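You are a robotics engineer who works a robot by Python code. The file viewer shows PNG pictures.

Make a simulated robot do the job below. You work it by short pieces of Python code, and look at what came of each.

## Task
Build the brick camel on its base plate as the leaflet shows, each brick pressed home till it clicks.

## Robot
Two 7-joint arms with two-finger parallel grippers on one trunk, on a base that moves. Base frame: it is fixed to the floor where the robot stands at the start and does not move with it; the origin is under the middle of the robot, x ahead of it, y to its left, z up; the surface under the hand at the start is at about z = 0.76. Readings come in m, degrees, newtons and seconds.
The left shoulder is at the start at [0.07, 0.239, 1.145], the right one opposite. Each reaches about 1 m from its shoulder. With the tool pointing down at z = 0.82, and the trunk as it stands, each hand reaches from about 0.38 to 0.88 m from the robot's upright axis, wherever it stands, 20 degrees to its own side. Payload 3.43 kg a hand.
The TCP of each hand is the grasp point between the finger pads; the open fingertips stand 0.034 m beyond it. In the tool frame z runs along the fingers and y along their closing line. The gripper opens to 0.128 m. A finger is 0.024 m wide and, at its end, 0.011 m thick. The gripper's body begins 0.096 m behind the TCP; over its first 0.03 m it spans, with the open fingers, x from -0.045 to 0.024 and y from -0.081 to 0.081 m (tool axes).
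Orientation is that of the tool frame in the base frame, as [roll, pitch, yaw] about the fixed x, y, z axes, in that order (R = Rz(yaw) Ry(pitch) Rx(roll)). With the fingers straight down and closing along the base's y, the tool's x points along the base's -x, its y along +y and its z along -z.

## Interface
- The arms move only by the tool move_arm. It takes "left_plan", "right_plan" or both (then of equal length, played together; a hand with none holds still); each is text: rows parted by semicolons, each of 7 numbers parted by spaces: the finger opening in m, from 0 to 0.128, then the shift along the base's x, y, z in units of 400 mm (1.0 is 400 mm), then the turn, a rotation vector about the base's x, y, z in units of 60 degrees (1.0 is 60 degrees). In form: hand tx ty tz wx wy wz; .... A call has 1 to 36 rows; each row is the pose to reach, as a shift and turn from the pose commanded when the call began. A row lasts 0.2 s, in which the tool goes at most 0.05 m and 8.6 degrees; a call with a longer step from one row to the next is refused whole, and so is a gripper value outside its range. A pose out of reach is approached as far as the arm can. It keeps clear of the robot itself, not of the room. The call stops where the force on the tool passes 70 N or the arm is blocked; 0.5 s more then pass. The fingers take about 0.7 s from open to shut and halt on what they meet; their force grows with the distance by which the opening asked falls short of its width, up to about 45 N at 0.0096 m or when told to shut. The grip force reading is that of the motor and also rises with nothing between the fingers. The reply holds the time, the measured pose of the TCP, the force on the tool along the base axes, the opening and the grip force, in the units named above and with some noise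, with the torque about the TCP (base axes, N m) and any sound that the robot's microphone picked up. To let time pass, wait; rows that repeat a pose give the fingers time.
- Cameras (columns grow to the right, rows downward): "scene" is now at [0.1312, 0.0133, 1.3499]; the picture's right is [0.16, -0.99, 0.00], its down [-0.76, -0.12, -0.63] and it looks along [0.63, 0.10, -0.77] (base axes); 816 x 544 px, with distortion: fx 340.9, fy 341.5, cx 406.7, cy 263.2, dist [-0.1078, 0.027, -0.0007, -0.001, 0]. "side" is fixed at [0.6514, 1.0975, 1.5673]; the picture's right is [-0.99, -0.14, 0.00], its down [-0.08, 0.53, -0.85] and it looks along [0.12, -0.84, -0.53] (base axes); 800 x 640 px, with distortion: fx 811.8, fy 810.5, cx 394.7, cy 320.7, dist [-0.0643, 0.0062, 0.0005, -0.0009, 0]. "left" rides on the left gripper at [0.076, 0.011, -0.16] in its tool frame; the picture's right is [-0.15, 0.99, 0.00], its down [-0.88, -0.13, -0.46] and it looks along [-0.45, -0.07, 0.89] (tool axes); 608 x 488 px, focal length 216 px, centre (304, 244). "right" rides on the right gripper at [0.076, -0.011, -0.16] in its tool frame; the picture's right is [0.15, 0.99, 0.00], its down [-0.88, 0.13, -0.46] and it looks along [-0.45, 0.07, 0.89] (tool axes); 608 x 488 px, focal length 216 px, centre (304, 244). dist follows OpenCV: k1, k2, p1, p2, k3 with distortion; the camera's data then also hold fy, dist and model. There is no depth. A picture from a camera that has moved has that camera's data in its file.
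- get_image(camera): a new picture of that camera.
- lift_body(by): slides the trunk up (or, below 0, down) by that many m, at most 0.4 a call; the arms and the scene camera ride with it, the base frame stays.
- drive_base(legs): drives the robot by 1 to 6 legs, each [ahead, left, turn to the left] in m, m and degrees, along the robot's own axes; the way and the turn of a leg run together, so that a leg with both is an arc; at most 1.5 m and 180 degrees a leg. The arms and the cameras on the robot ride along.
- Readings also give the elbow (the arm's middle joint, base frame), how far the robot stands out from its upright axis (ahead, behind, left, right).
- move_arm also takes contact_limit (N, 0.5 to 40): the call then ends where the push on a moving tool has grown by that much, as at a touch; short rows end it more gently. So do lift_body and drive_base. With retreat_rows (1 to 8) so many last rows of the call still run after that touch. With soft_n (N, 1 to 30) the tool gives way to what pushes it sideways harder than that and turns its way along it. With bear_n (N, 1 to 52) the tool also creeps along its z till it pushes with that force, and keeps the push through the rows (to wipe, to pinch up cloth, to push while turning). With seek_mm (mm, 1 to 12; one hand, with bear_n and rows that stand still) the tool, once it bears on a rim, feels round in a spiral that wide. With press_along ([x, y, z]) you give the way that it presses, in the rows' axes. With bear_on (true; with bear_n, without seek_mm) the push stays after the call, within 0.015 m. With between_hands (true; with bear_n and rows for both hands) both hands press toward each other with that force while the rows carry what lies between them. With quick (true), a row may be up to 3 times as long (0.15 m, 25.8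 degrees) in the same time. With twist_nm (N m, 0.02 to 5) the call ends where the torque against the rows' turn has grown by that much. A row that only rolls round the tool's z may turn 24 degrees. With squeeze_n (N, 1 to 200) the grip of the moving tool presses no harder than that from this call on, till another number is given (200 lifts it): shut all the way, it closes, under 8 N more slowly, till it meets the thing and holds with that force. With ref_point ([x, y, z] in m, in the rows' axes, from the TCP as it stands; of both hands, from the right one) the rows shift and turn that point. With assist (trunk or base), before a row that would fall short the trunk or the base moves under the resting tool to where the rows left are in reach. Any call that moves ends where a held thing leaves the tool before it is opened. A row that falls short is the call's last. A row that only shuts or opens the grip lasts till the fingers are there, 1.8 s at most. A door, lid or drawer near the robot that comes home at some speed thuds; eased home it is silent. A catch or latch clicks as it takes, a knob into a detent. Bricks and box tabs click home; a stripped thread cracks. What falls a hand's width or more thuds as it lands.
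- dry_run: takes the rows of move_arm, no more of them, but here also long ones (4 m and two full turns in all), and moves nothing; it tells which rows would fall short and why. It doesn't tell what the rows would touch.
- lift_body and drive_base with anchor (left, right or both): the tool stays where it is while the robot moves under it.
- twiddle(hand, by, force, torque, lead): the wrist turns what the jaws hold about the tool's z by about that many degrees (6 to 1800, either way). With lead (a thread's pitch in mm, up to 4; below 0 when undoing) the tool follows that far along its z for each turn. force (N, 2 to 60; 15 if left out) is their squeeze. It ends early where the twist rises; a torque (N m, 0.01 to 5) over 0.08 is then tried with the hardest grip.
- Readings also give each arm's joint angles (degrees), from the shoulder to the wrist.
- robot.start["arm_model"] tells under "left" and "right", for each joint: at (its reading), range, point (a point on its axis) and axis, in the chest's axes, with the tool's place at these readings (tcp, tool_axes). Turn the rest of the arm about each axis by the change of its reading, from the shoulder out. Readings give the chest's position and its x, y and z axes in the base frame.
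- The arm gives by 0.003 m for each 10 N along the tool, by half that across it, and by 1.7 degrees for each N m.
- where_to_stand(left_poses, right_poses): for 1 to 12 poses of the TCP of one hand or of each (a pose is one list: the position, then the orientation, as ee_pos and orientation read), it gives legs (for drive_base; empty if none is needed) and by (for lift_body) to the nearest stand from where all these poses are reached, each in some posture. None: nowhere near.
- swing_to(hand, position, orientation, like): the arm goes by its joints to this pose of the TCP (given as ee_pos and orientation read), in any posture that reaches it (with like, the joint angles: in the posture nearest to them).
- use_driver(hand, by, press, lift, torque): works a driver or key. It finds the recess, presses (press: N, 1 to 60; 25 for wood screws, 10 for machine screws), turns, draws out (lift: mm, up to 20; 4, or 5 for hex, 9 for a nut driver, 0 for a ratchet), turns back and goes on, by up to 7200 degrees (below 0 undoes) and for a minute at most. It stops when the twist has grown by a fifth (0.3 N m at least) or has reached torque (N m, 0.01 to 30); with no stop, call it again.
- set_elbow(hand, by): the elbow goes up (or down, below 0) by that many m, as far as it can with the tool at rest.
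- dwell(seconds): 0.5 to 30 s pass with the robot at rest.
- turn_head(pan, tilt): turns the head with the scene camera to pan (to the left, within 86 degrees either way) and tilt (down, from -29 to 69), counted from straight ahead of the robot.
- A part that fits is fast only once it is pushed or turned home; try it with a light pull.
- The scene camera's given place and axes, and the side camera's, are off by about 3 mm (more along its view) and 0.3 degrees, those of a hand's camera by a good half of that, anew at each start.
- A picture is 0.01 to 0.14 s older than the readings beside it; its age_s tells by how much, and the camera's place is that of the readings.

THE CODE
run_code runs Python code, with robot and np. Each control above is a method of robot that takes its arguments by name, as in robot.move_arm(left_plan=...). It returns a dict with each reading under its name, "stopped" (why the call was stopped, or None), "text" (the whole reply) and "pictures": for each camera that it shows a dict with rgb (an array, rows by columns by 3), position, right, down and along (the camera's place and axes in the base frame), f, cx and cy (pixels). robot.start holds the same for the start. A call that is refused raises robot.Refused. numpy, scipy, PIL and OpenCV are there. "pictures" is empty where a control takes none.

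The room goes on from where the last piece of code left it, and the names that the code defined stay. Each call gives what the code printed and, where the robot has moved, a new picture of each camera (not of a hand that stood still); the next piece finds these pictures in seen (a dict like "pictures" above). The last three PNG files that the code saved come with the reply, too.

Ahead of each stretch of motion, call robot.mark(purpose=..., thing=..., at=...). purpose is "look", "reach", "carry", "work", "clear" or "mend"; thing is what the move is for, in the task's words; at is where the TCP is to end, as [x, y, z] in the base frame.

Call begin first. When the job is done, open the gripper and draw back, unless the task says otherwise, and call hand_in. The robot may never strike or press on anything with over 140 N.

Request:
begin()

```text
The code runs in /workdir/runs/start0.
clock: 0.0
left_ee_pos: [0.5931, 0.3702, 1.0245]
left_orientation: [-179.9, -0.1, -179.9]
left_contact_force: [0.7, 0.0, 0.4]
left_wrist_torque: [-0.02, -0.01, -0.01]
left_opening: 0.1281
left_finger_force: 0.0
left_joint angles: [84.3, 53.7, -63.0, 99.7, 90.3, -112.5, 45.2]
left_elbow: [0.3497, 0.5682, 1.1311]
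right_ee_pos: [0.5105, -0.1074, 1.0953]
right_orientation: [-179.8, 0.0, -180.0]
right_contact_force: [0.1, -0.5, 0.1]
right_wrist_torque: [-0.01, 0.05, 0.01]
right_opening: 0.128
right_finger_force: 0.0
right_joint angles: [107.5, 30.9, -82.1, 111.0, -69.8, 99.9, -97.0]
right_elbow: [0.4336, -0.4336, 1.2655]
trunk travel left (down, up): [-0.625, 0.315]
robot x, y, heading: [0.0011, 0.004, 0.2]
stands out: [0.651, 0.299, 0.653, 0.501]
chest position: [0.0049, 0.0003, 1.1453]
chest axes: [[1.0, 0.0, -0.0042], [0.0, 1.0, -0.0009], [0.0042, 0.0009, 1.0]]
head pan, tilt: [9.2, 50.4]
at 0 s; pictures: scene, right, left, side
```

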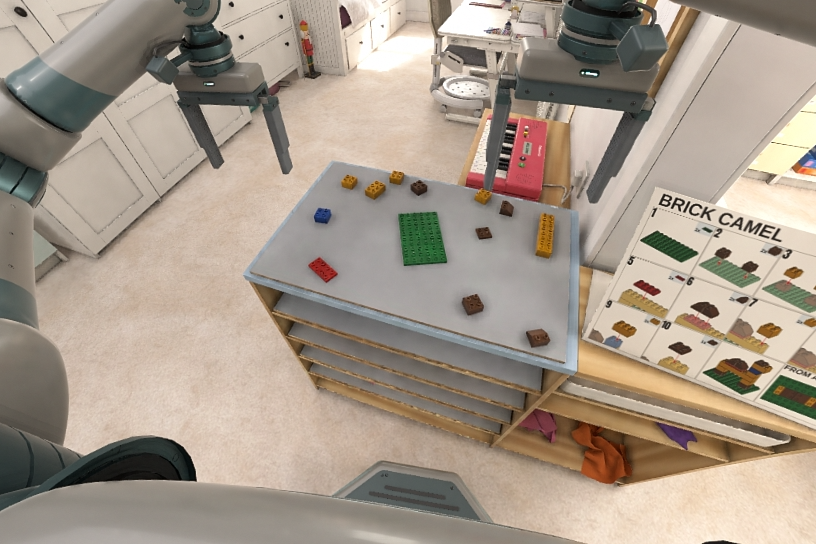

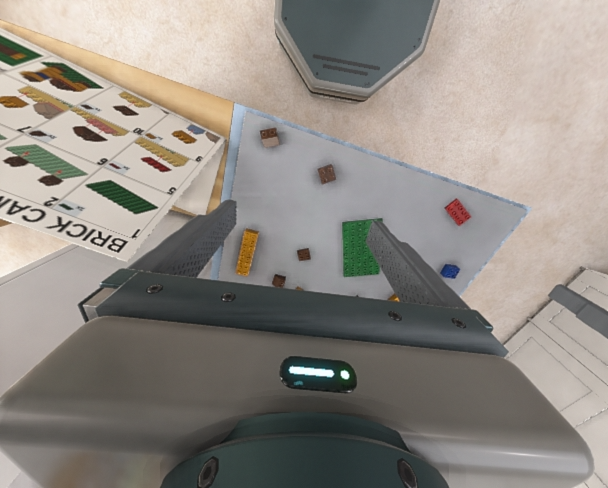

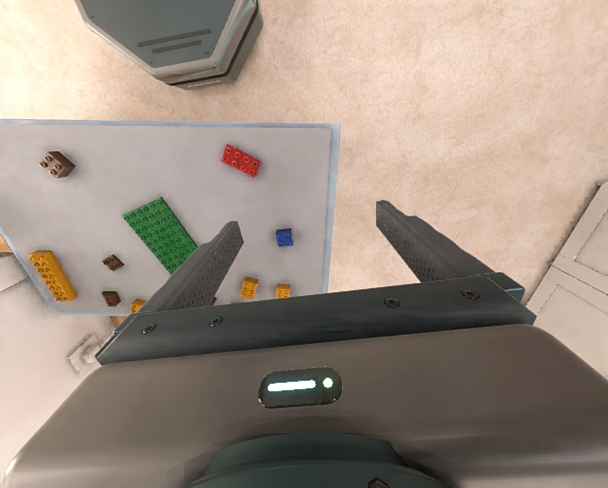

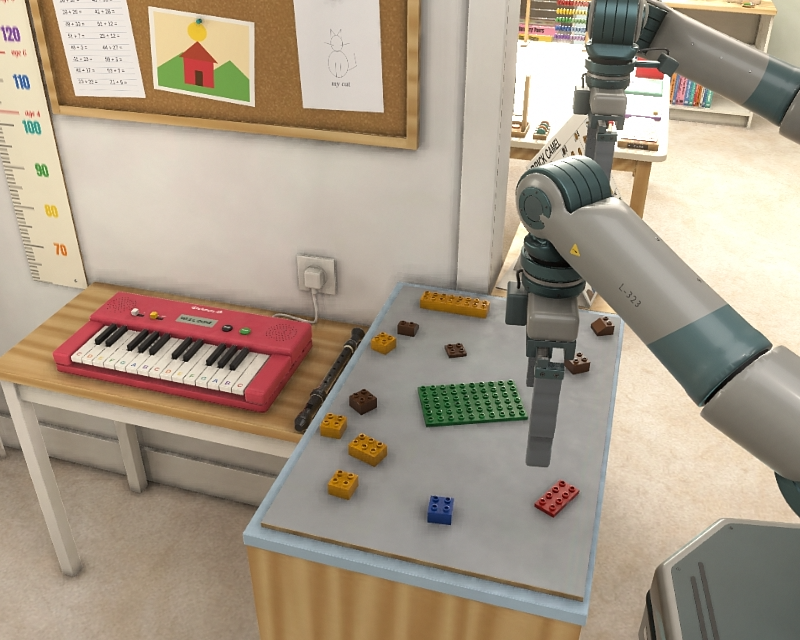

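```python
import cv2, json
from PIL import Image
print(robot.start.keys())
for k,v in robot.start.items():
    if k not in ('pictures','text','arm_model'): print(k,v)
print(robot.start['arm_model'])
for k,p in robot.start['pictures'].items():
    print(k,{a:(b if a!='rgb' else b.shape) for a,b in p.items()})
def crop(img,box,s,name):
    x0,y0,x1,y1=box
    c=img[y0:y1,x0:x1]
    c=cv2.resize(c,None,fx=s,fy=s,interpolation=cv2.INTER_CUBIC)
    Image.fromarray(c).save(name)
P=robot.start['pictures']
crop(P['scene']['rgb'],(570,170,816,440),4,'a.png')
crop(P['scene']['rgb'],(290,150,590,370),4,'b.png')
crop(P['side']['rgb'],(300,270,640,540),4,'c.png')
print([m for m in dir(robot) if not m.startswith('_')])
```

```text
dict_keys(['stopped', 'text', 'clock', 'left_ee_pos', 'left_orientation', 'left_contact_force', 'left_wrist_torque', 'left_opening', 'left_finger_force', 'left_joint angles', 'left_elbow', 'right_ee_pos', 'right_orientation', 'right_contact_force', 'right_wrist_torque', 'right_opening', 'right_finger_force', 'right_joint angles', 'right_elbow', 'trunk travel left (down, up)', 'robot x, y, heading', 'stands out', 'chest position', 'chest axes', 'head pan, tilt', 'pictures', 'arm_model'])
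stopped None
clock 0.0
left_ee_pos [0.5931, 0.3702, 1.0245]
left_orientation [-179.9, -0.1, -179.9]
left_contact_force [0.7, 0.0, 0.4]
left_wrist_torque [-0.02, -0.01, -0.01]
left_opening 0.1281
left_finger_force 0.0
left_joint angles [84.3, 53.7, -63.0, 99.7, 90.3, -112.5, 45.2]
left_elbow [0.3497, 0.5682, 1.1311]
right_ee_pos [0.5105, -0.1074, 1.0953]
right_orientation [-179.8, 0.0, -180.0]
right_contact_force [0.1, -0.5, 0.1]
right_wrist_torque [-0.01, 0.05, 0.01]
right_opening 0.128
right_finger_force 0.0
right_joint angles [107.5, 30.9, -82.1, 111.0, -69.8, 99.9, -97.0]
right_elbow [0.4336, -0.4336, 1.2655]
trunk travel left (down, up) [-0.625, 0.315]
robot x, y, heading [0.0011, 0.004, 0.2]
stands out [0.651, 0.299, 0.653, 0.501]
chest position [0.0049, 0.0003, 1.1453]
chest axes [[1.0, 0.0, -0.0042], [0.0, 1.0, -0.0009], [0.0042, 0.0009, 1.0]]
head pan, tilt [9.2, 50.4]
{'left': {'at': [84.34, 53.74, -63.02, 99.67, 90.26, -112.52, 45.22], 'range': [[-66.0, 170.0], [-23.0, 147.0], [-147.0, 147.0], [2.0, 144.0], [-164.0, 164.0], [-115.0, 115.0], [-172.0, 172.0]], 'point': [[0.0652, 0.1623, 0.0008], [0.0652, 0.2384, 0.0008], [0.1409, 0.3421, -0.0063], [0.3422, 0.5667, -0.0103], [0.4352, 0.5192, 0.0317], [0.5836, 0.3692, 0.1203], [0.584, 0.3692, 0.0653]], 'axis': [[0.0, -1.0, -0.0009], [0.0945, -0.0009, 0.9955], [-0.5888, -0.8064, 0.0552], [0.28, -0.2675, -0.922], [-0.6486, 0.6553, -0.3871], [-0.709, -0.7052, -0.0059], [-0.0073, -0.001, 1.0]], 'slides': [False, False, False, False, False, False, False], 'tcp': [0.5854, 0.3694, -0.1157], 'tool_axes': [[-1.0, -0.0011, -0.0073], [-0.0011, 1.0, 0.001], [0.0073, 0.001, -1.0]]}, 'right': {'at': [107.53, 30.92, -82.08, 111.05, -69.77, 99.94, -97.04], 'range': [[-66.0, 170.0], [-23.0, 147.0], [-147.0, 147.0], [2.0, 144.0], [-164.0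, 164.0], [-115.0, 115.0], [-172.0, 172.0]], 'point': [[0.0652, -0.1643, 0.0005], [0.0652, -0.2404, 0.0004], [0.1702, -0.3065, 0.034], [0.4297, -0.4329, 0.1218], [0.4726, -0.3334, 0.1519], [0.5, -0.1096, 0.1918], [0.5004, -0.1096, 0.1368]], 'axis': [[0.0, -1.0, -0.0009], [0.3052, 0.0008, -0.9523], [0.8169, -0.5141, 0.2614], [-0.3698, -0.1191, 0.9215], [0.1197, 0.9774, 0.1743], [-0.9924, 0.1228, -0.0071], [0.0073, 0.0008, -1.0]], 'slides': [False, False, False, False, False, False, False], 'tcp': [0.5017, -0.1095, -0.0442], 'tool_axes': [[-1.0, 0.0002, -0.0073], [0.0002, 1.0, 0.0008], [0.0073, 0.0008, -1.0]]}}
scene {'position': array([0.1312, 0.0133, 1.3499]), 'right': array([ 1.592e-01, -9.872e-01,  2.000e-04]), 'down': array([-0.7638, -0.1233, -0.6335]), 'along': array([ 0.6255,  0.1007, -0.7737]), 'f': 340.9, 'cx': 406.7, 'cy': 263.2, 'fy': 341.5, 'dist': array([-0.1078,  0.027 , -0.0007, -0.001 ,  0.    ]), 'model': 'radial', 'age_s': 0.044, 'rgb': (544, 816, 3)}
right {'position': array([ 0.4337, -0.1192,  1.2553]), 'right': array([-1.464e-01,  9.893e-01,  4.000e-04]), 'down': array([0.8813, 0.1303, 0.4541]), 'along': array([ 0.4492,  0.0668, -0.891 ]), 'f': 216.4, 'cx': 304.0, 'cy': 244.0, 'age_s': 0.046, 'rgb': (488, 608, 3)}
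left {'position': array([0.5176, 0.3836, 1.1822]), 'right': array([ 0.1445,  0.9895, -0.0019]), 'down': array([ 0.8809, -0.1278,  0.4559]), 'along': array([ 0.4509, -0.0675, -0.89  ]), 'f': 216.4, 'cx': 304.0, 'cy': 244.0, 'age_s': 0.031, 'rgb': (488, 608, 3)}
side {'position': array([0.6514, 1.0975, 1.5673]), 'right': array([-0.9899, -0.1414,  0.    ]), 'down': array([-0.0751,  0.5257, -0.8474]), 'along': array([ 0.1198, -0.8388, -0.531 ]), 'f': 811.8, 'cx': 394.7, 'cy': 320.7, 'fy': 810.5, 'dist': array([-0.0643,  0.0062,  0.0005, -0.0009,  0.    ]), 'model': 'radial', 'age_s': 0.045, 'rgb': (640, 800, 3)}
['Refused', 'start']
at 0 s; pictures: a.png, b.png, c.png
```

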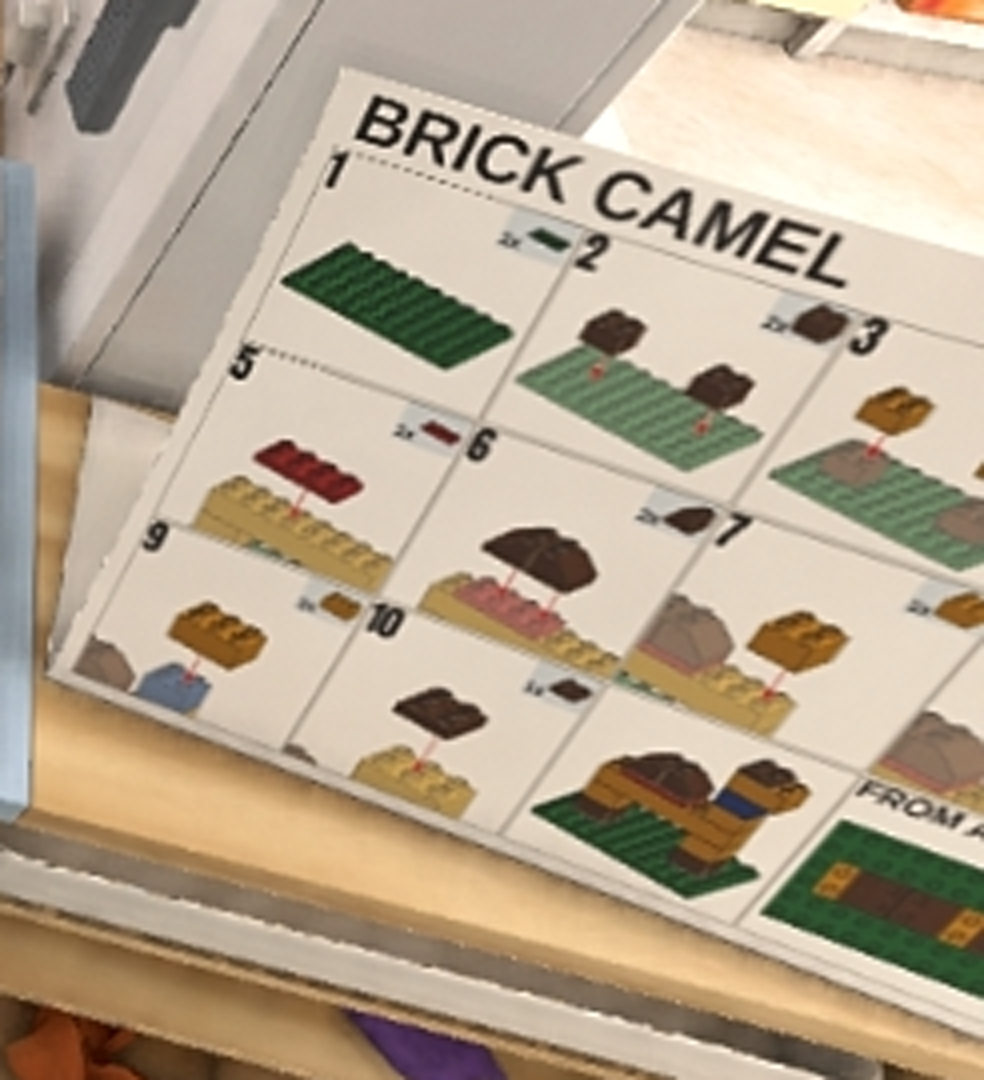

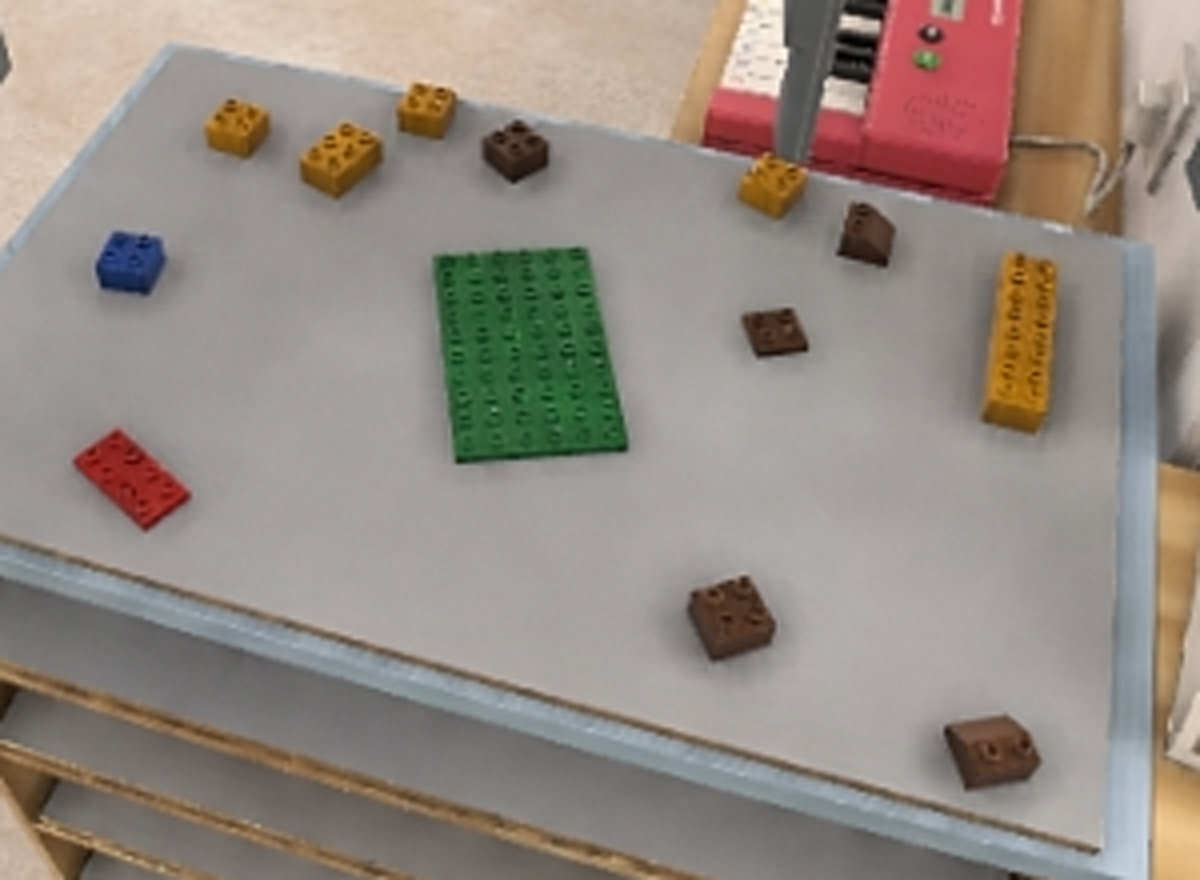

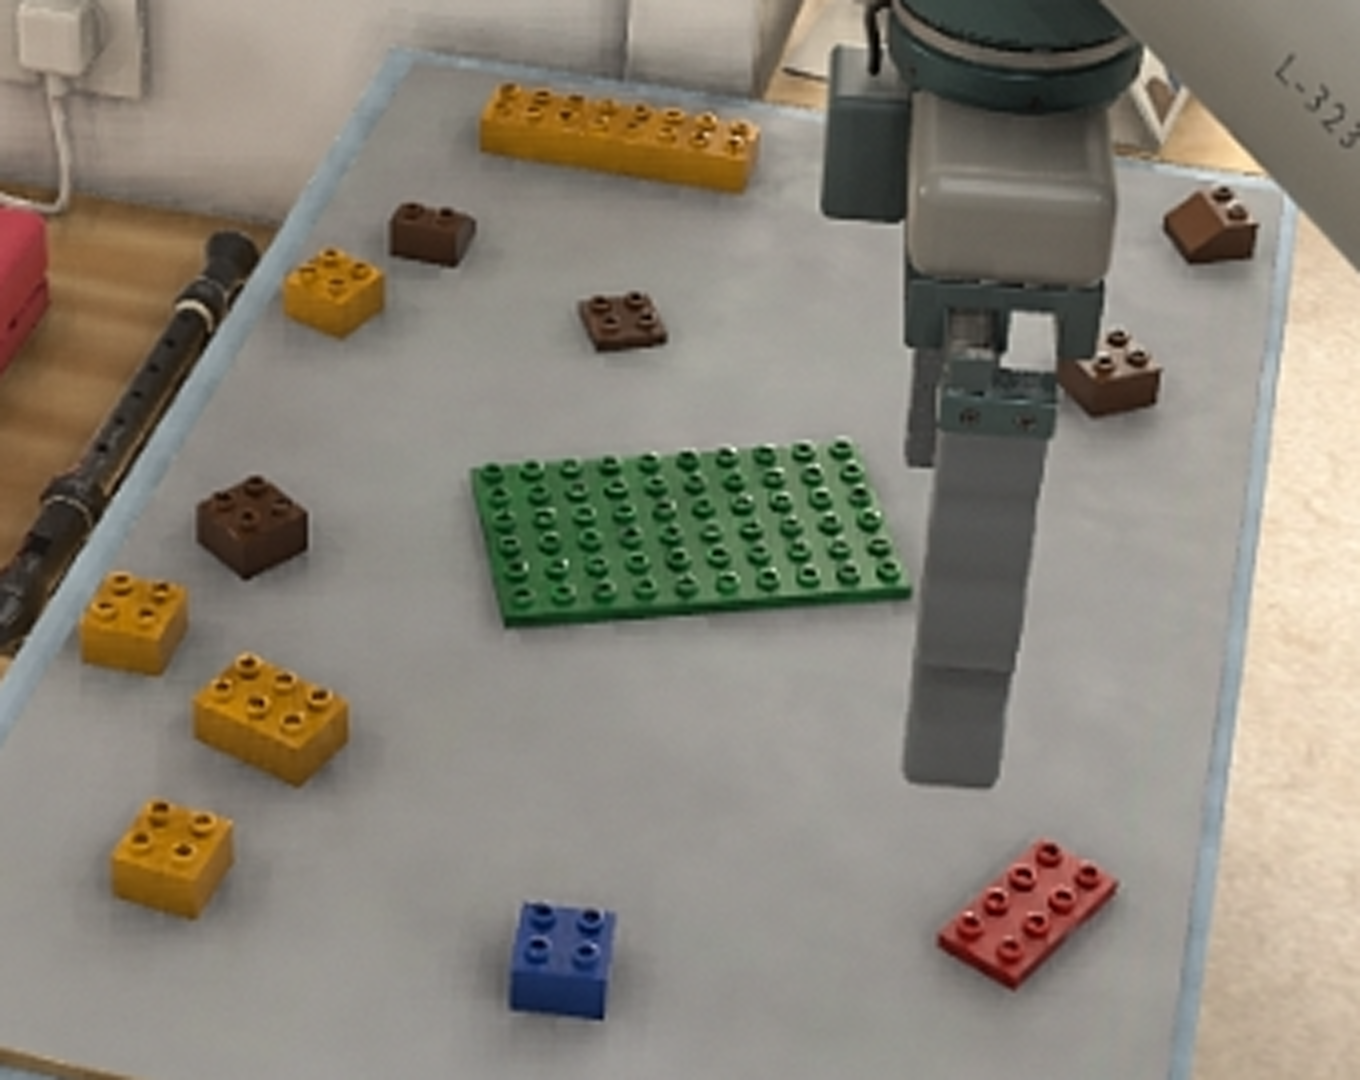

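```python
robot.mark(purpose="look", thing="leaflet", at=[0.5105,-0.1074,1.0953])
r=robot.turn_head(pan=-25,tilt=48)
print(r['text'])
p=robot.get_image(camera='scene')['pictures']['scene']
print({a:b for a,b in p.items() if a!='rgb'})
Image.fromarray(p['rgb']).save('a.png')
```

```text
clock: 1.4
left_ee_pos: [0.5934, 0.3699, 1.0242]
left_orientation: [-179.8, -0.1, -179.9]
left_contact_force: [-0.2, 0.3, 0.0]
left_wrist_torque: [0.03, -0.02, 0.01]
left_opening: 0.1281
left_finger_force: 0.0
left_joint angles: [84.3, 53.7, -63.0, 99.6, 90.3, -112.5, 45.2]
left_elbow: [0.3476, 0.5664, 1.1311]
right_ee_pos: [0.5109, -0.1076, 1.0956]
right_orientation: [-179.8, 0.0, -180.0]
right_contact_force: [0.1, 0.1, 0.6]
right_wrist_torque: [0.01, -0.01, -0.03]
right_opening: 0.128
right_finger_force: 0.0
right_joint angles: [107.5, 30.9, -82.1, 110.9, -69.7, 100.0, -97.1]
right_elbow: [0.4336, -0.4336, 1.2655]
trunk travel left (down, up): [-0.625, 0.315]
robot x, y, heading: [0.0011, 0.004, 0.2]
stands out: [0.652, 0.299, 0.653, 0.501]
chest position: [0.0049, 0.0003, 1.1453]
chest axes: [[1.0, 0.0, -0.0042], [0.0, 1.0, -0.0009], [0.0042, 0.0009, 1.0]]
head pan, tilt: [-25.0, 48.0]
{'position': array([ 0.1271, -0.0322,  1.3533]), 'right': array([-0.4231, -0.9061,  0.0025]), 'down': array([-0.6761,  0.3138, -0.6667]), 'along': array([ 0.6033, -0.2838, -0.7453]), 'f': 340.9, 'cx': 406.7, 'cy': 263.2, 'fy': 341.5, 'dist': array([-0.1078,  0.027 , -0.0007, -0.001 ,  0.    ]), 'model': 'radial', 'age_s': 0.041}
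at 1 s; pictures: scene, side, a.png
```

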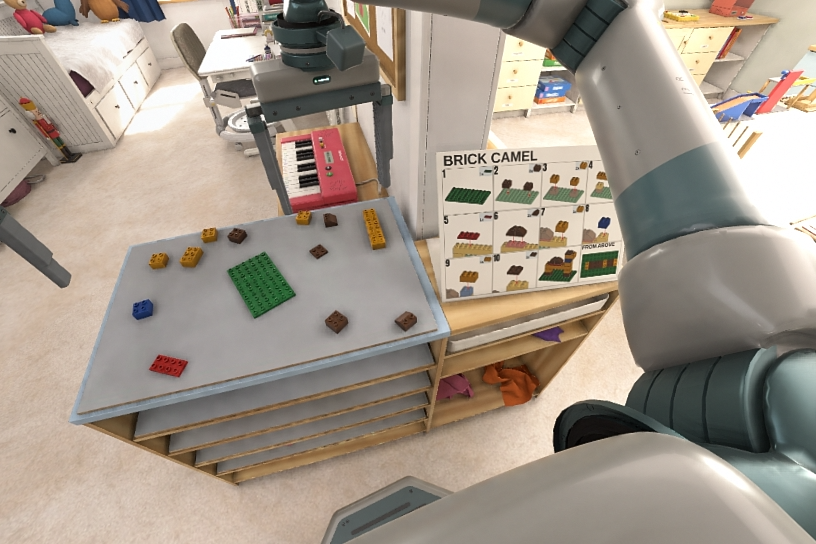

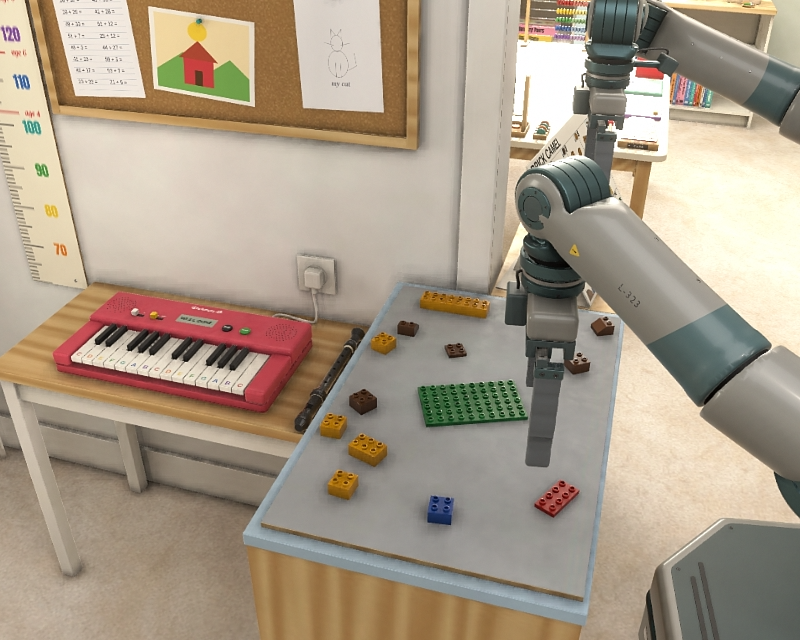

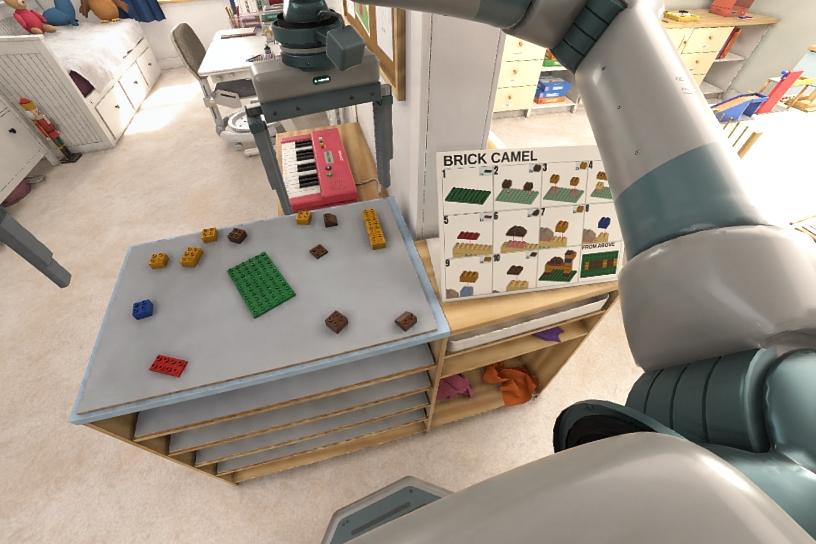

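```python
def grab(cam,n=6):
    ps=[robot.get_image(camera=cam)['pictures'][cam] for _ in range(n)]
    p=dict(ps[-1]); p['rgb']=np.mean([q['rgb'].astype(np.float32) for q in ps],0).round().astype(np.uint8)
    return p
S1=grab('scene',8)
SD=grab('side',8)
R0=grab('right',8); L0=grab('left',8)
crop(S1['rgb'],(430,140,630,305),7,'a.png')
im=np.rot90(R0['rgb'][10:280,0:240],2).copy()
crop(im,(0,0,240,270),5,'b.png')
```

```text
at 1 s; pictures: a.png, b.png
```

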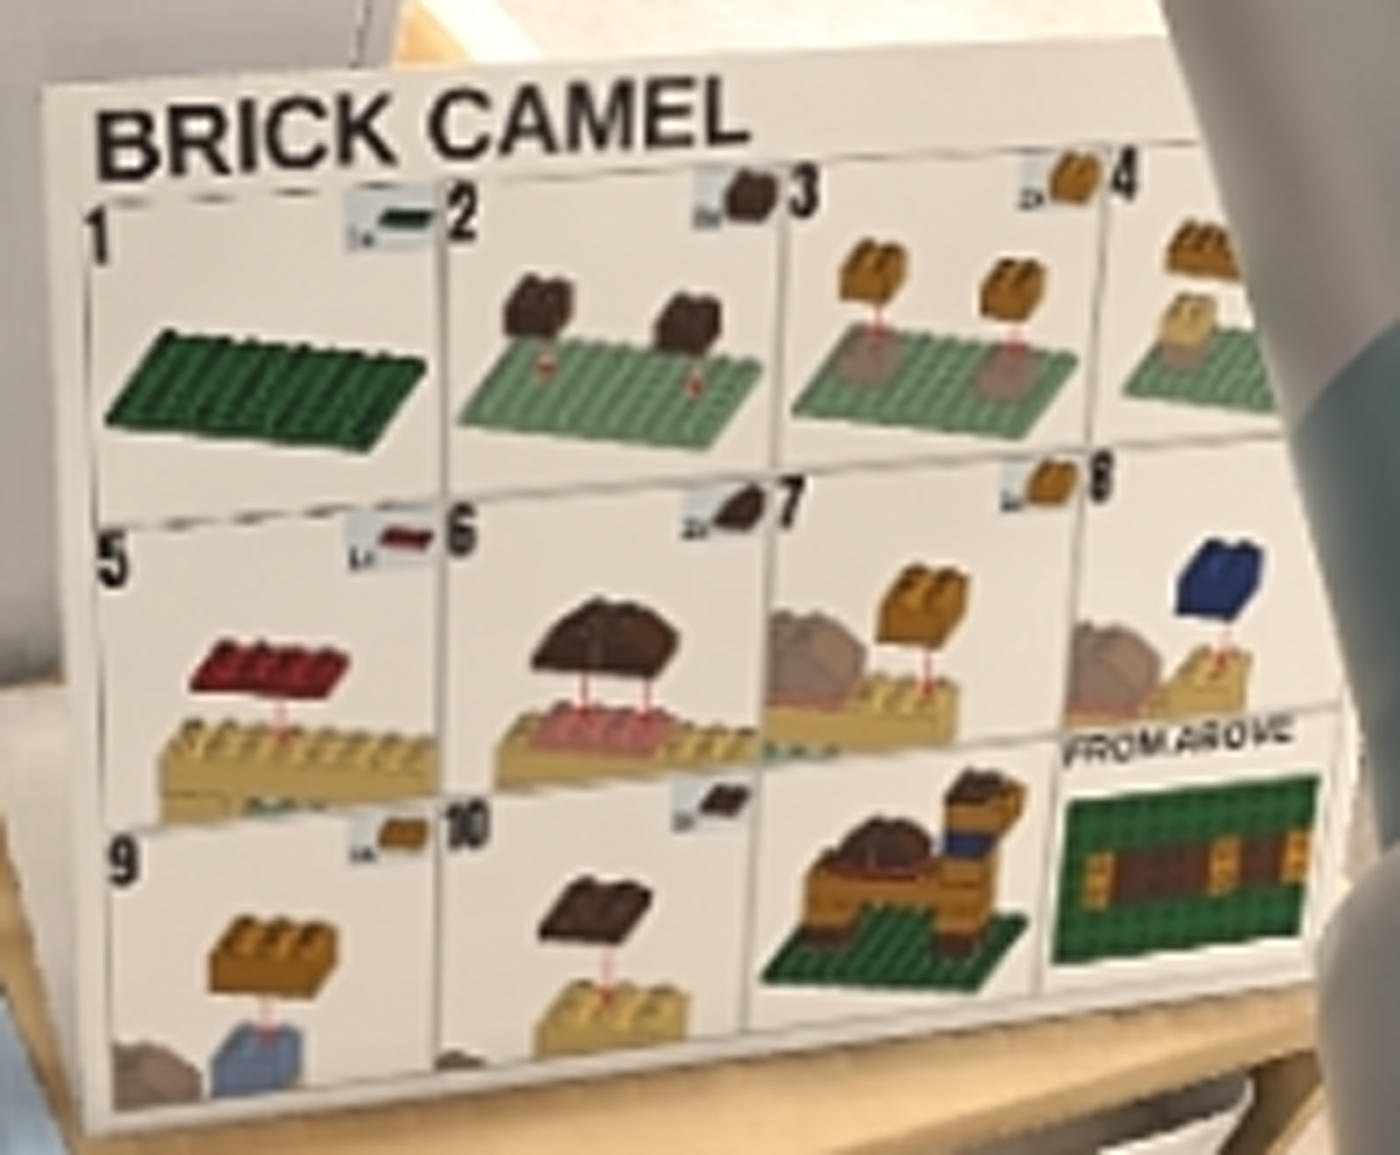

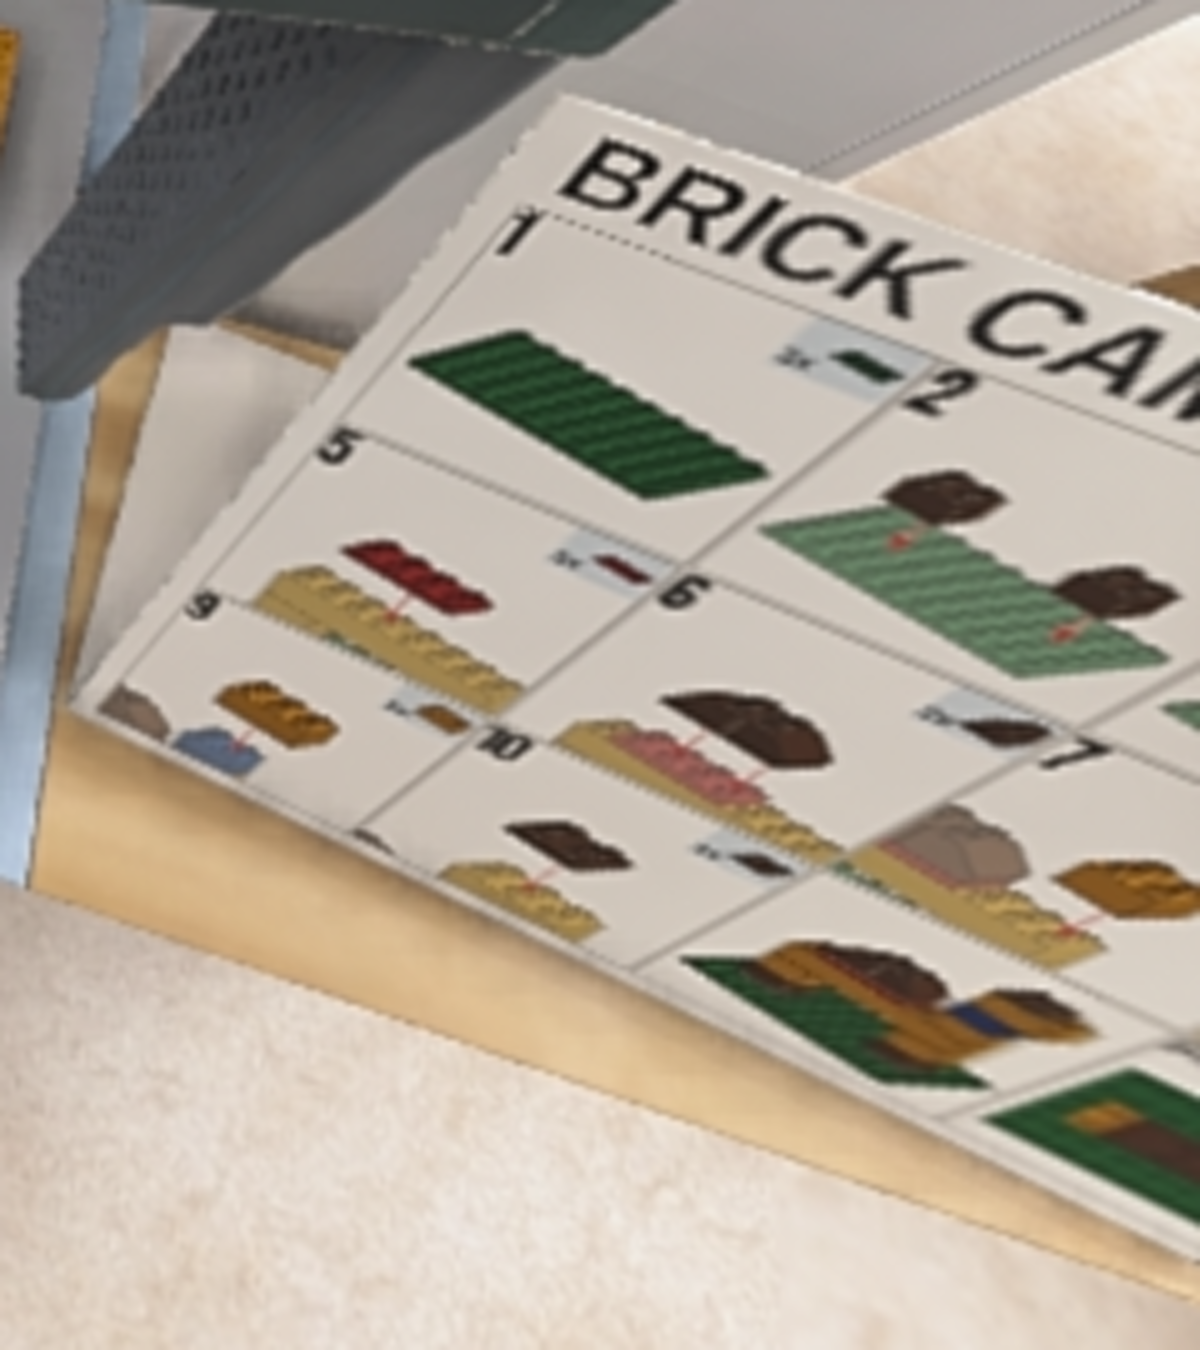

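```python
def Kof(p):
    return np.array([[p['f'],0,p['cx']],[0,p.get('fy',p['f']),p['cy']],[0,0,1.]]), np.array(p.get('dist',np.zeros(5)),float)
def Rof(p): 
    M=np.array([p['right'],p['down'],p['along']],float)
    U,_,Vt=np.linalg.svd(M); return U@Vt
def proj(p,X):
    X=np.atleast_2d(np.array(X,float)); K,D=Kof(p)
    Xc=(X-p['position'])@Rof(p).T
    x=Xc[:,0]/Xc[:,2]; y=Xc[:,1]/Xc[:,2]; r2=x*x+y*y
    k1,k2,p1,p2,k3=D
    s=1+k1*r2+k2*r2*r2+k3*r2**3
    xd=x*s+2*p1*x*y+p2*(r2+2*x*x); yd=y*s+p1*(r2+2*y*y)+2*p2*x*y
    return np.stack([K[0,0]*xd+K[0,2],K[1,1]*yd+K[1,2]],1)
def undist(p,uv):
    K,D=Kof(p)
    return cv2.undistortPointsIter(np.array(uv,float).reshape(-1,1,2),K,D,None,None,(3,50,1e-9)).reshape(-1,2)
def ray(p,uv):
    n=undist(p,uv); d=np.c_[n,np.ones(len(n))]@Rof(p)
    return d/np.linalg.norm(d,axis=1)[:,None]
def onz(p,uv,z):
    d=ray(p,uv); t=(z-p['position'][2])/d[:,2]
    return p['position']+d*t[:,None]
def rectify(p,quad,W,H,pad=0):
    n=undist(p,quad).astype(np.float32)
    Hm=cv2.getPerspectiveTransform(np.float32([[pad,pad],[W+pad,pad],[W+pad,H+pad],[pad,H+pad]]),n)
    gx,gy=np.meshgrid(np.arange(W+2*pad),np.arange(H+2*pad))
    q=np.stack([gx.ravel(),gy.ravel(),np.ones(gx.size)],1)@Hm.T
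    q/=q[:,2:]
    X=q@Rof(p)+p['position']
    uv=proj(p,X).astype(np.float32)
    return cv2.remap(p['rgb'],uv[:,0].reshape(gx.shape),uv[:,1].reshape(gx.shape),cv2.INTER_CUBIC)
q=np.array([[1068,800],[1322,773],[1300,932],[1052,966]])/7+[430,140]-0.43
im=rectify(S1,q,1000,600,60)
for i in range(11): cv2.line(im,(60+100*i,40),(60+100*i,680),(255,255,255),1)
for i in range(7): cv2.line(im,(40,60+100*i),(1080,60+100*i),(255,255,255),1)
Image.fromarray(im).save('a.png')
S0=P['scene']
q=np.array([[335,150],[865,300],[740,500],[245,345]])
q=np.array([[335,150],[868,305],[500,835],[70,670]])/4+[570,170]-0.4
im=rectify(S0,np.array([[335,150],[868,305],[497,832],[70,672]])/4+[570,170]-0.4,800,1000,0)
q=np.array([[88,207],[1110,148],[1040,995],[113,1112]])/7+[430,140]-0.43
im=rectify(S1,q,1200,1100,0)
Image.fromarray(im).save('b.png')
```

```text
at 1 s; pictures: a.png, b.png
```

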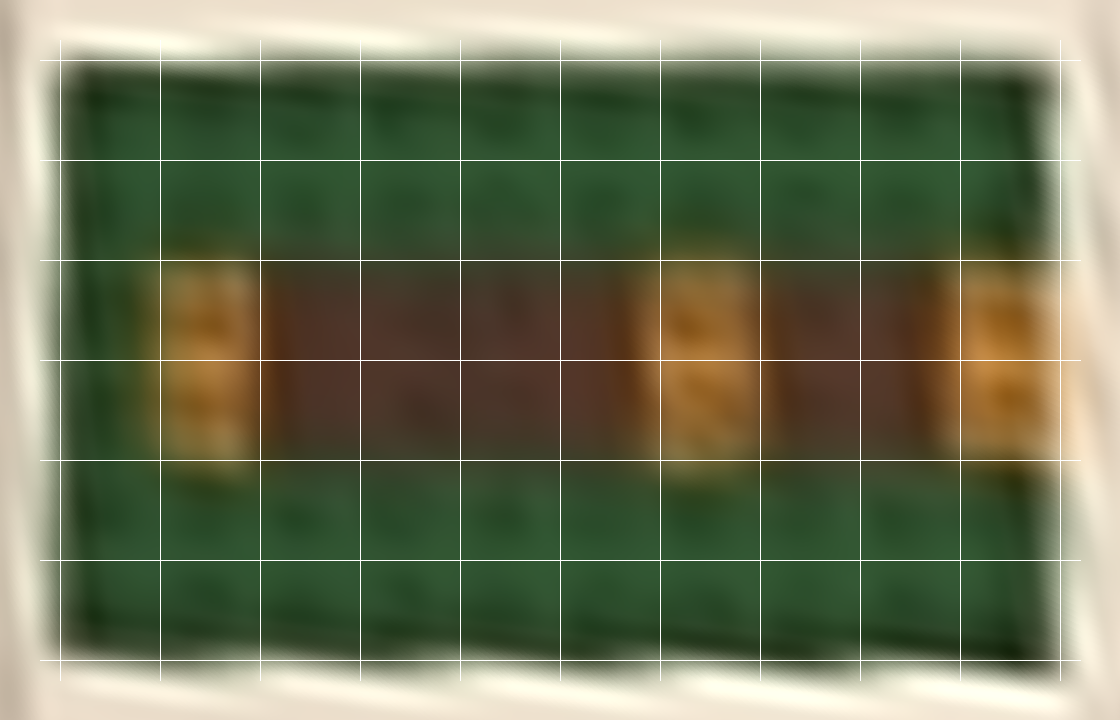

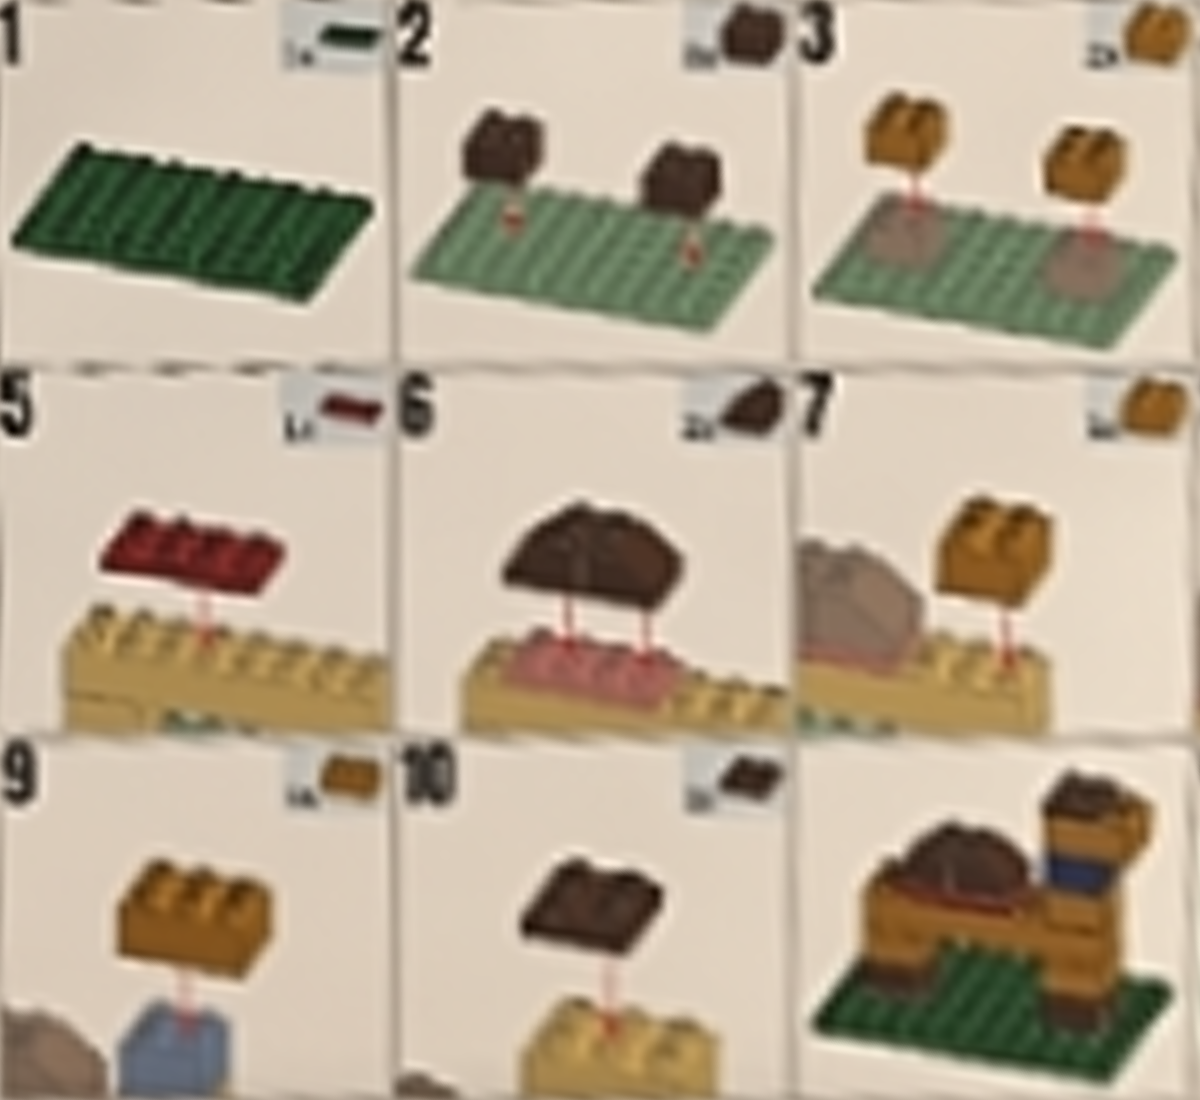

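```python
def tri(obs):
    A=np.zeros((3,3)); b=np.zeros(3)
    for p,uv in obs:
        d=ray(p,[uv])[0]; M=np.eye(3)-np.outer(d,d); A+=M; b+=M@p['position']
    X=np.linalg.solve(A,b)
    return X,[np.round(proj(p,X)[0]-uv,1) for p,uv in obs]
def cropg(img,box,s,name=None,step=10):
    x0,y0,x1,y1=box
    c=cv2.resize(img[y0:y1,x0:x1],None,fx=s,fy=s,interpolation=cv2.INTER_CUBIC)
    for x in range((x0//step+1)*step,x1,step):
        X=int((x-x0+0.5)*s); cv2.line(c,(X,0),(X,8),(255,255,255),1); cv2.putText(c,str(x),(X-12,20),0,0.4,(255,255,255),1)
    for y in range((y0//step+1)*step,y1,step):
        Y=int((y-y0+0.5)*s); cv2.line(c,(0,Y),(8,Y),(255,255,255),1); cv2.putText(c,str(y),(10,Y+4),0,0.4,(255,255,255),1)
    if name: Image.fromarray(c).save(name)
    return c
cropg(SD['rgb'],(410,370,540,435),10,'a.png')
cropg(S1['rgb'],(220,245,305,325),12,'b.png')
cropg(L0['rgb'],(110,135,300,290),6,'c.png')
```

```text
at 1 s; pictures: a.png, b.png, c.png
```

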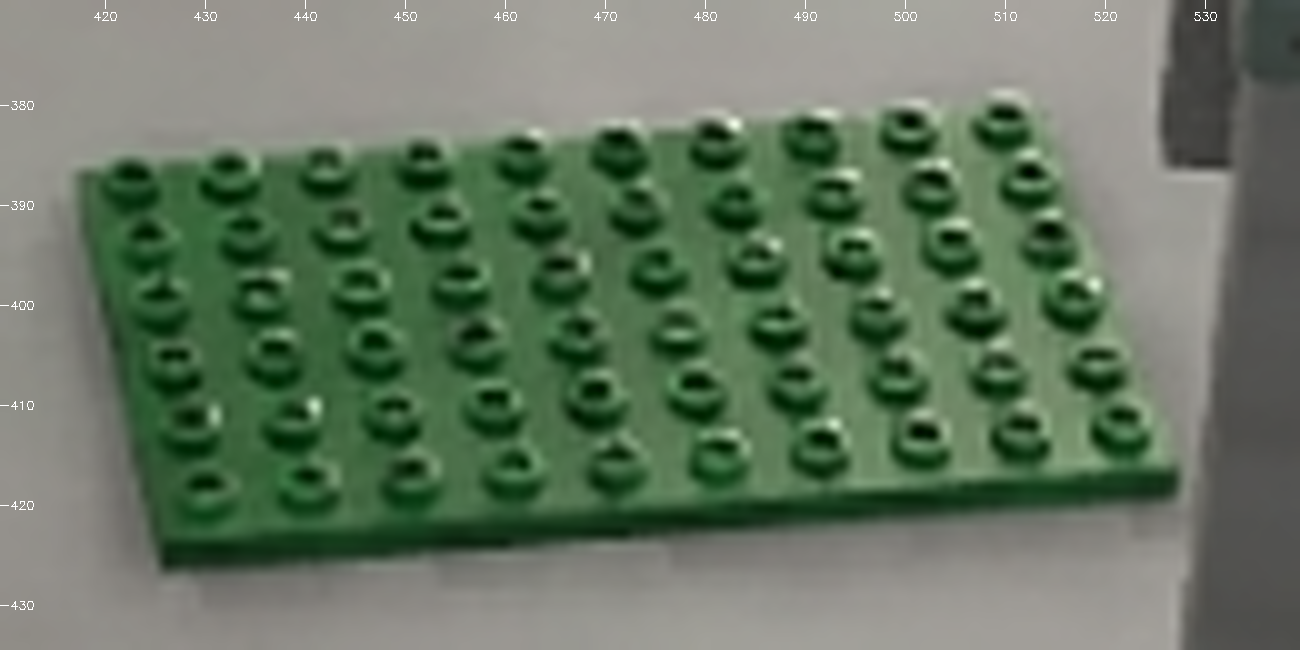

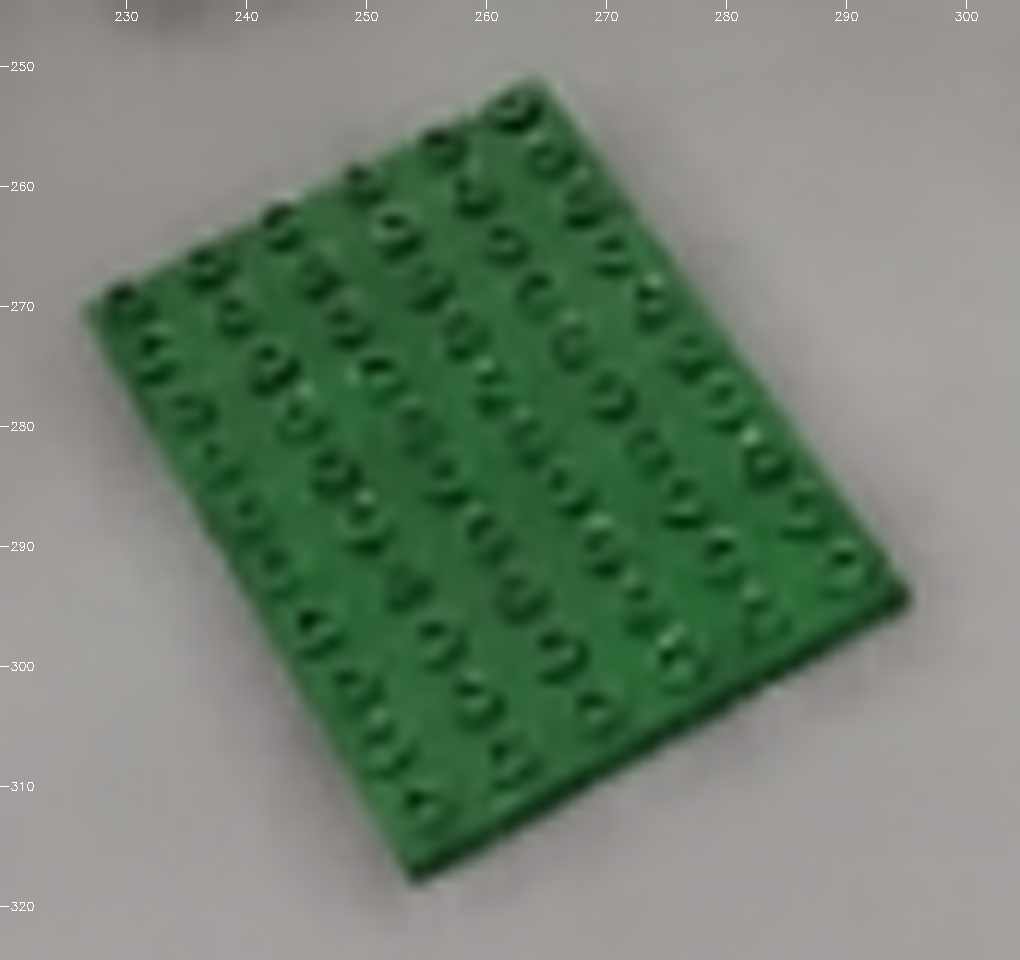

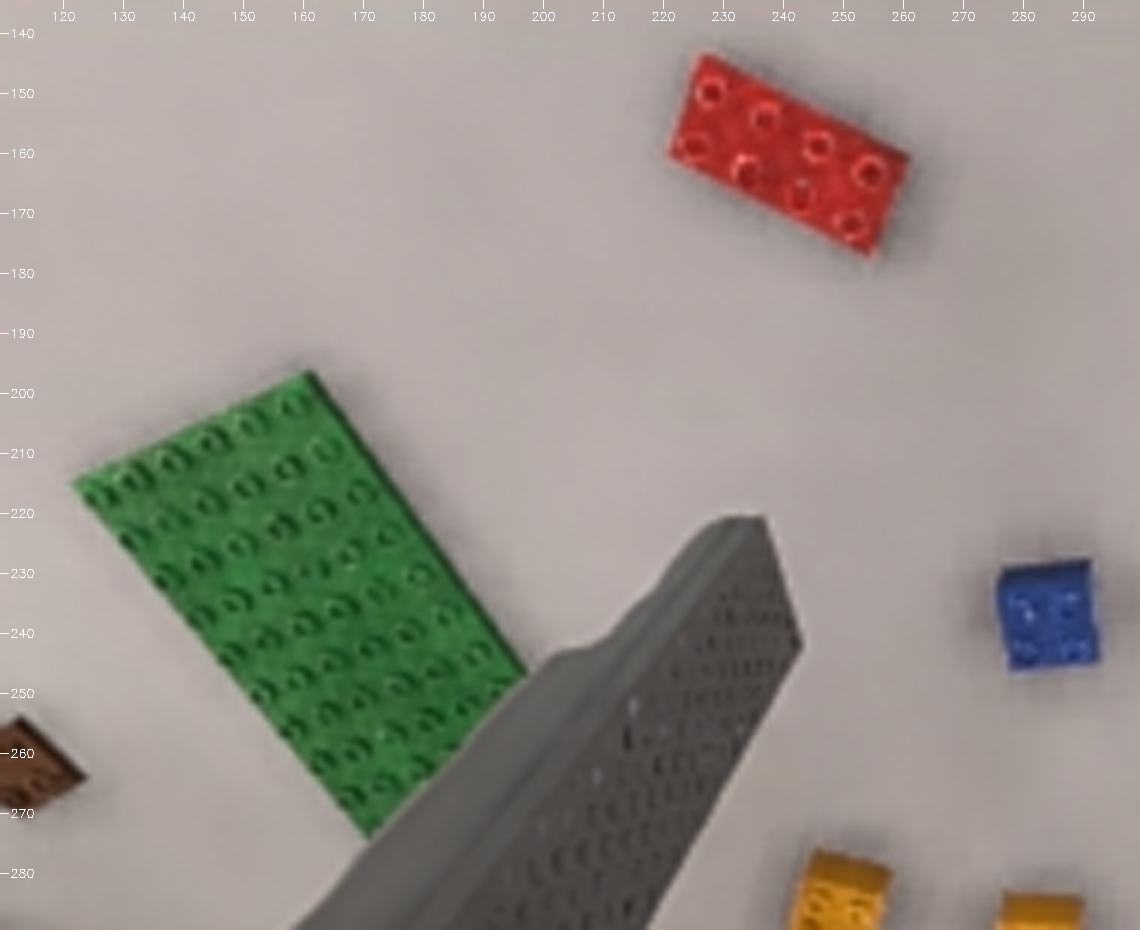

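```python
C=[]
for obs in [[(SD,(417.2,386.6)),(S1,(264.2,250.9))],[(SD,(425.6,423.3)),(S1,(226.4,270.4))],[(SD,(527.3,416.0)),(S1,(254,317)),(L0,(160.5,196.3))],[(SD,(513,380.2)),(S1,(295.4,293.2)),(L0,(121.5,215))]]:
    X,e=tri(obs); C.append(X); print(X.round(4),e)
C=np.array(C)
print([np.linalg.norm(C[i]-C[(i+1)%4]).round(4) for i in range(4)])
print(np.degrees(np.arctan2(*(C[0]+C[1]-C[2]-C[3])[[1,0]])))
def ortho(p,z,xr,yr,res):
    xs=np.arange(xr[1],xr[0],-res); ys=np.arange(yr[1],yr[0],-res)
    Y,X=np.meshgrid(ys,xs)
    uv=proj(p,np.c_[X.ravel(),Y.ravel(),np.full(X.size,z)]).astype(np.float32)
    return cv2.remap(p['rgb'],uv[:,0].reshape(X.shape),uv[:,1].reshape(X.shape),cv2.INTER_CUBIC)
def orthog(p,z,xr,yr,res,g=0.05):
    im=ortho(p,z,xr,yr,res)
    for x in np.arange(np.ceil(xr[0]/g)*g,xr[1],g):
        v=int(round((xr[1]-x)/res)); cv2.line(im,(0,v),(im.shape[1],v),(255,255,255),1); cv2.putText(im,'%.2f'%x,(2,v-2),0,0.45,(0,0,0),1)
    for y in np.arange(np.ceil(yr[0]/g)*g,yr[1],g):
        u=int(round((yr[1]-y)/res)); cv2.line(im,(u,0),(u,im.shape[0]),(255,255,255),1); cv2.putText(im,'%.2f'%y,(u+2,12),0,0.45,(0,0,0),1)
    return im
Image.fromarray(orthog(SD,0.78,(0.3,0.9),(-0.25,0.45),0.0005)).save('a.png')
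Image.fromarray(orthog(S1,0.78,(0.3,0.9),(-0.25,0.45),0.0005)).save('b.png')
```

```text
[0.7671 0.0407 0.7777] [array([-1. , -1.5]), array([-0.2,  1.3])]
[0.7432 0.132  0.7772] [array([-1. , -1.4]), array([-0.2,  1.1])]
[0.5874 0.0931 0.7753] [array([-0.2, -0.1]), array([-0.6,  2.4]), array([-1.2,  2.1])]
[6.114e-01 7.000e-04 7.755e-01] [array([-0.2, -0.5]), array([-0.3,  2.2]), array([-0.7,  1.8])]
[np.float64(0.0944), np.float64(0.1606), np.float64(0.0954), np.float64(0.1608)]
14.219829433560832
at 1 s; pictures: a.png, b.png
```

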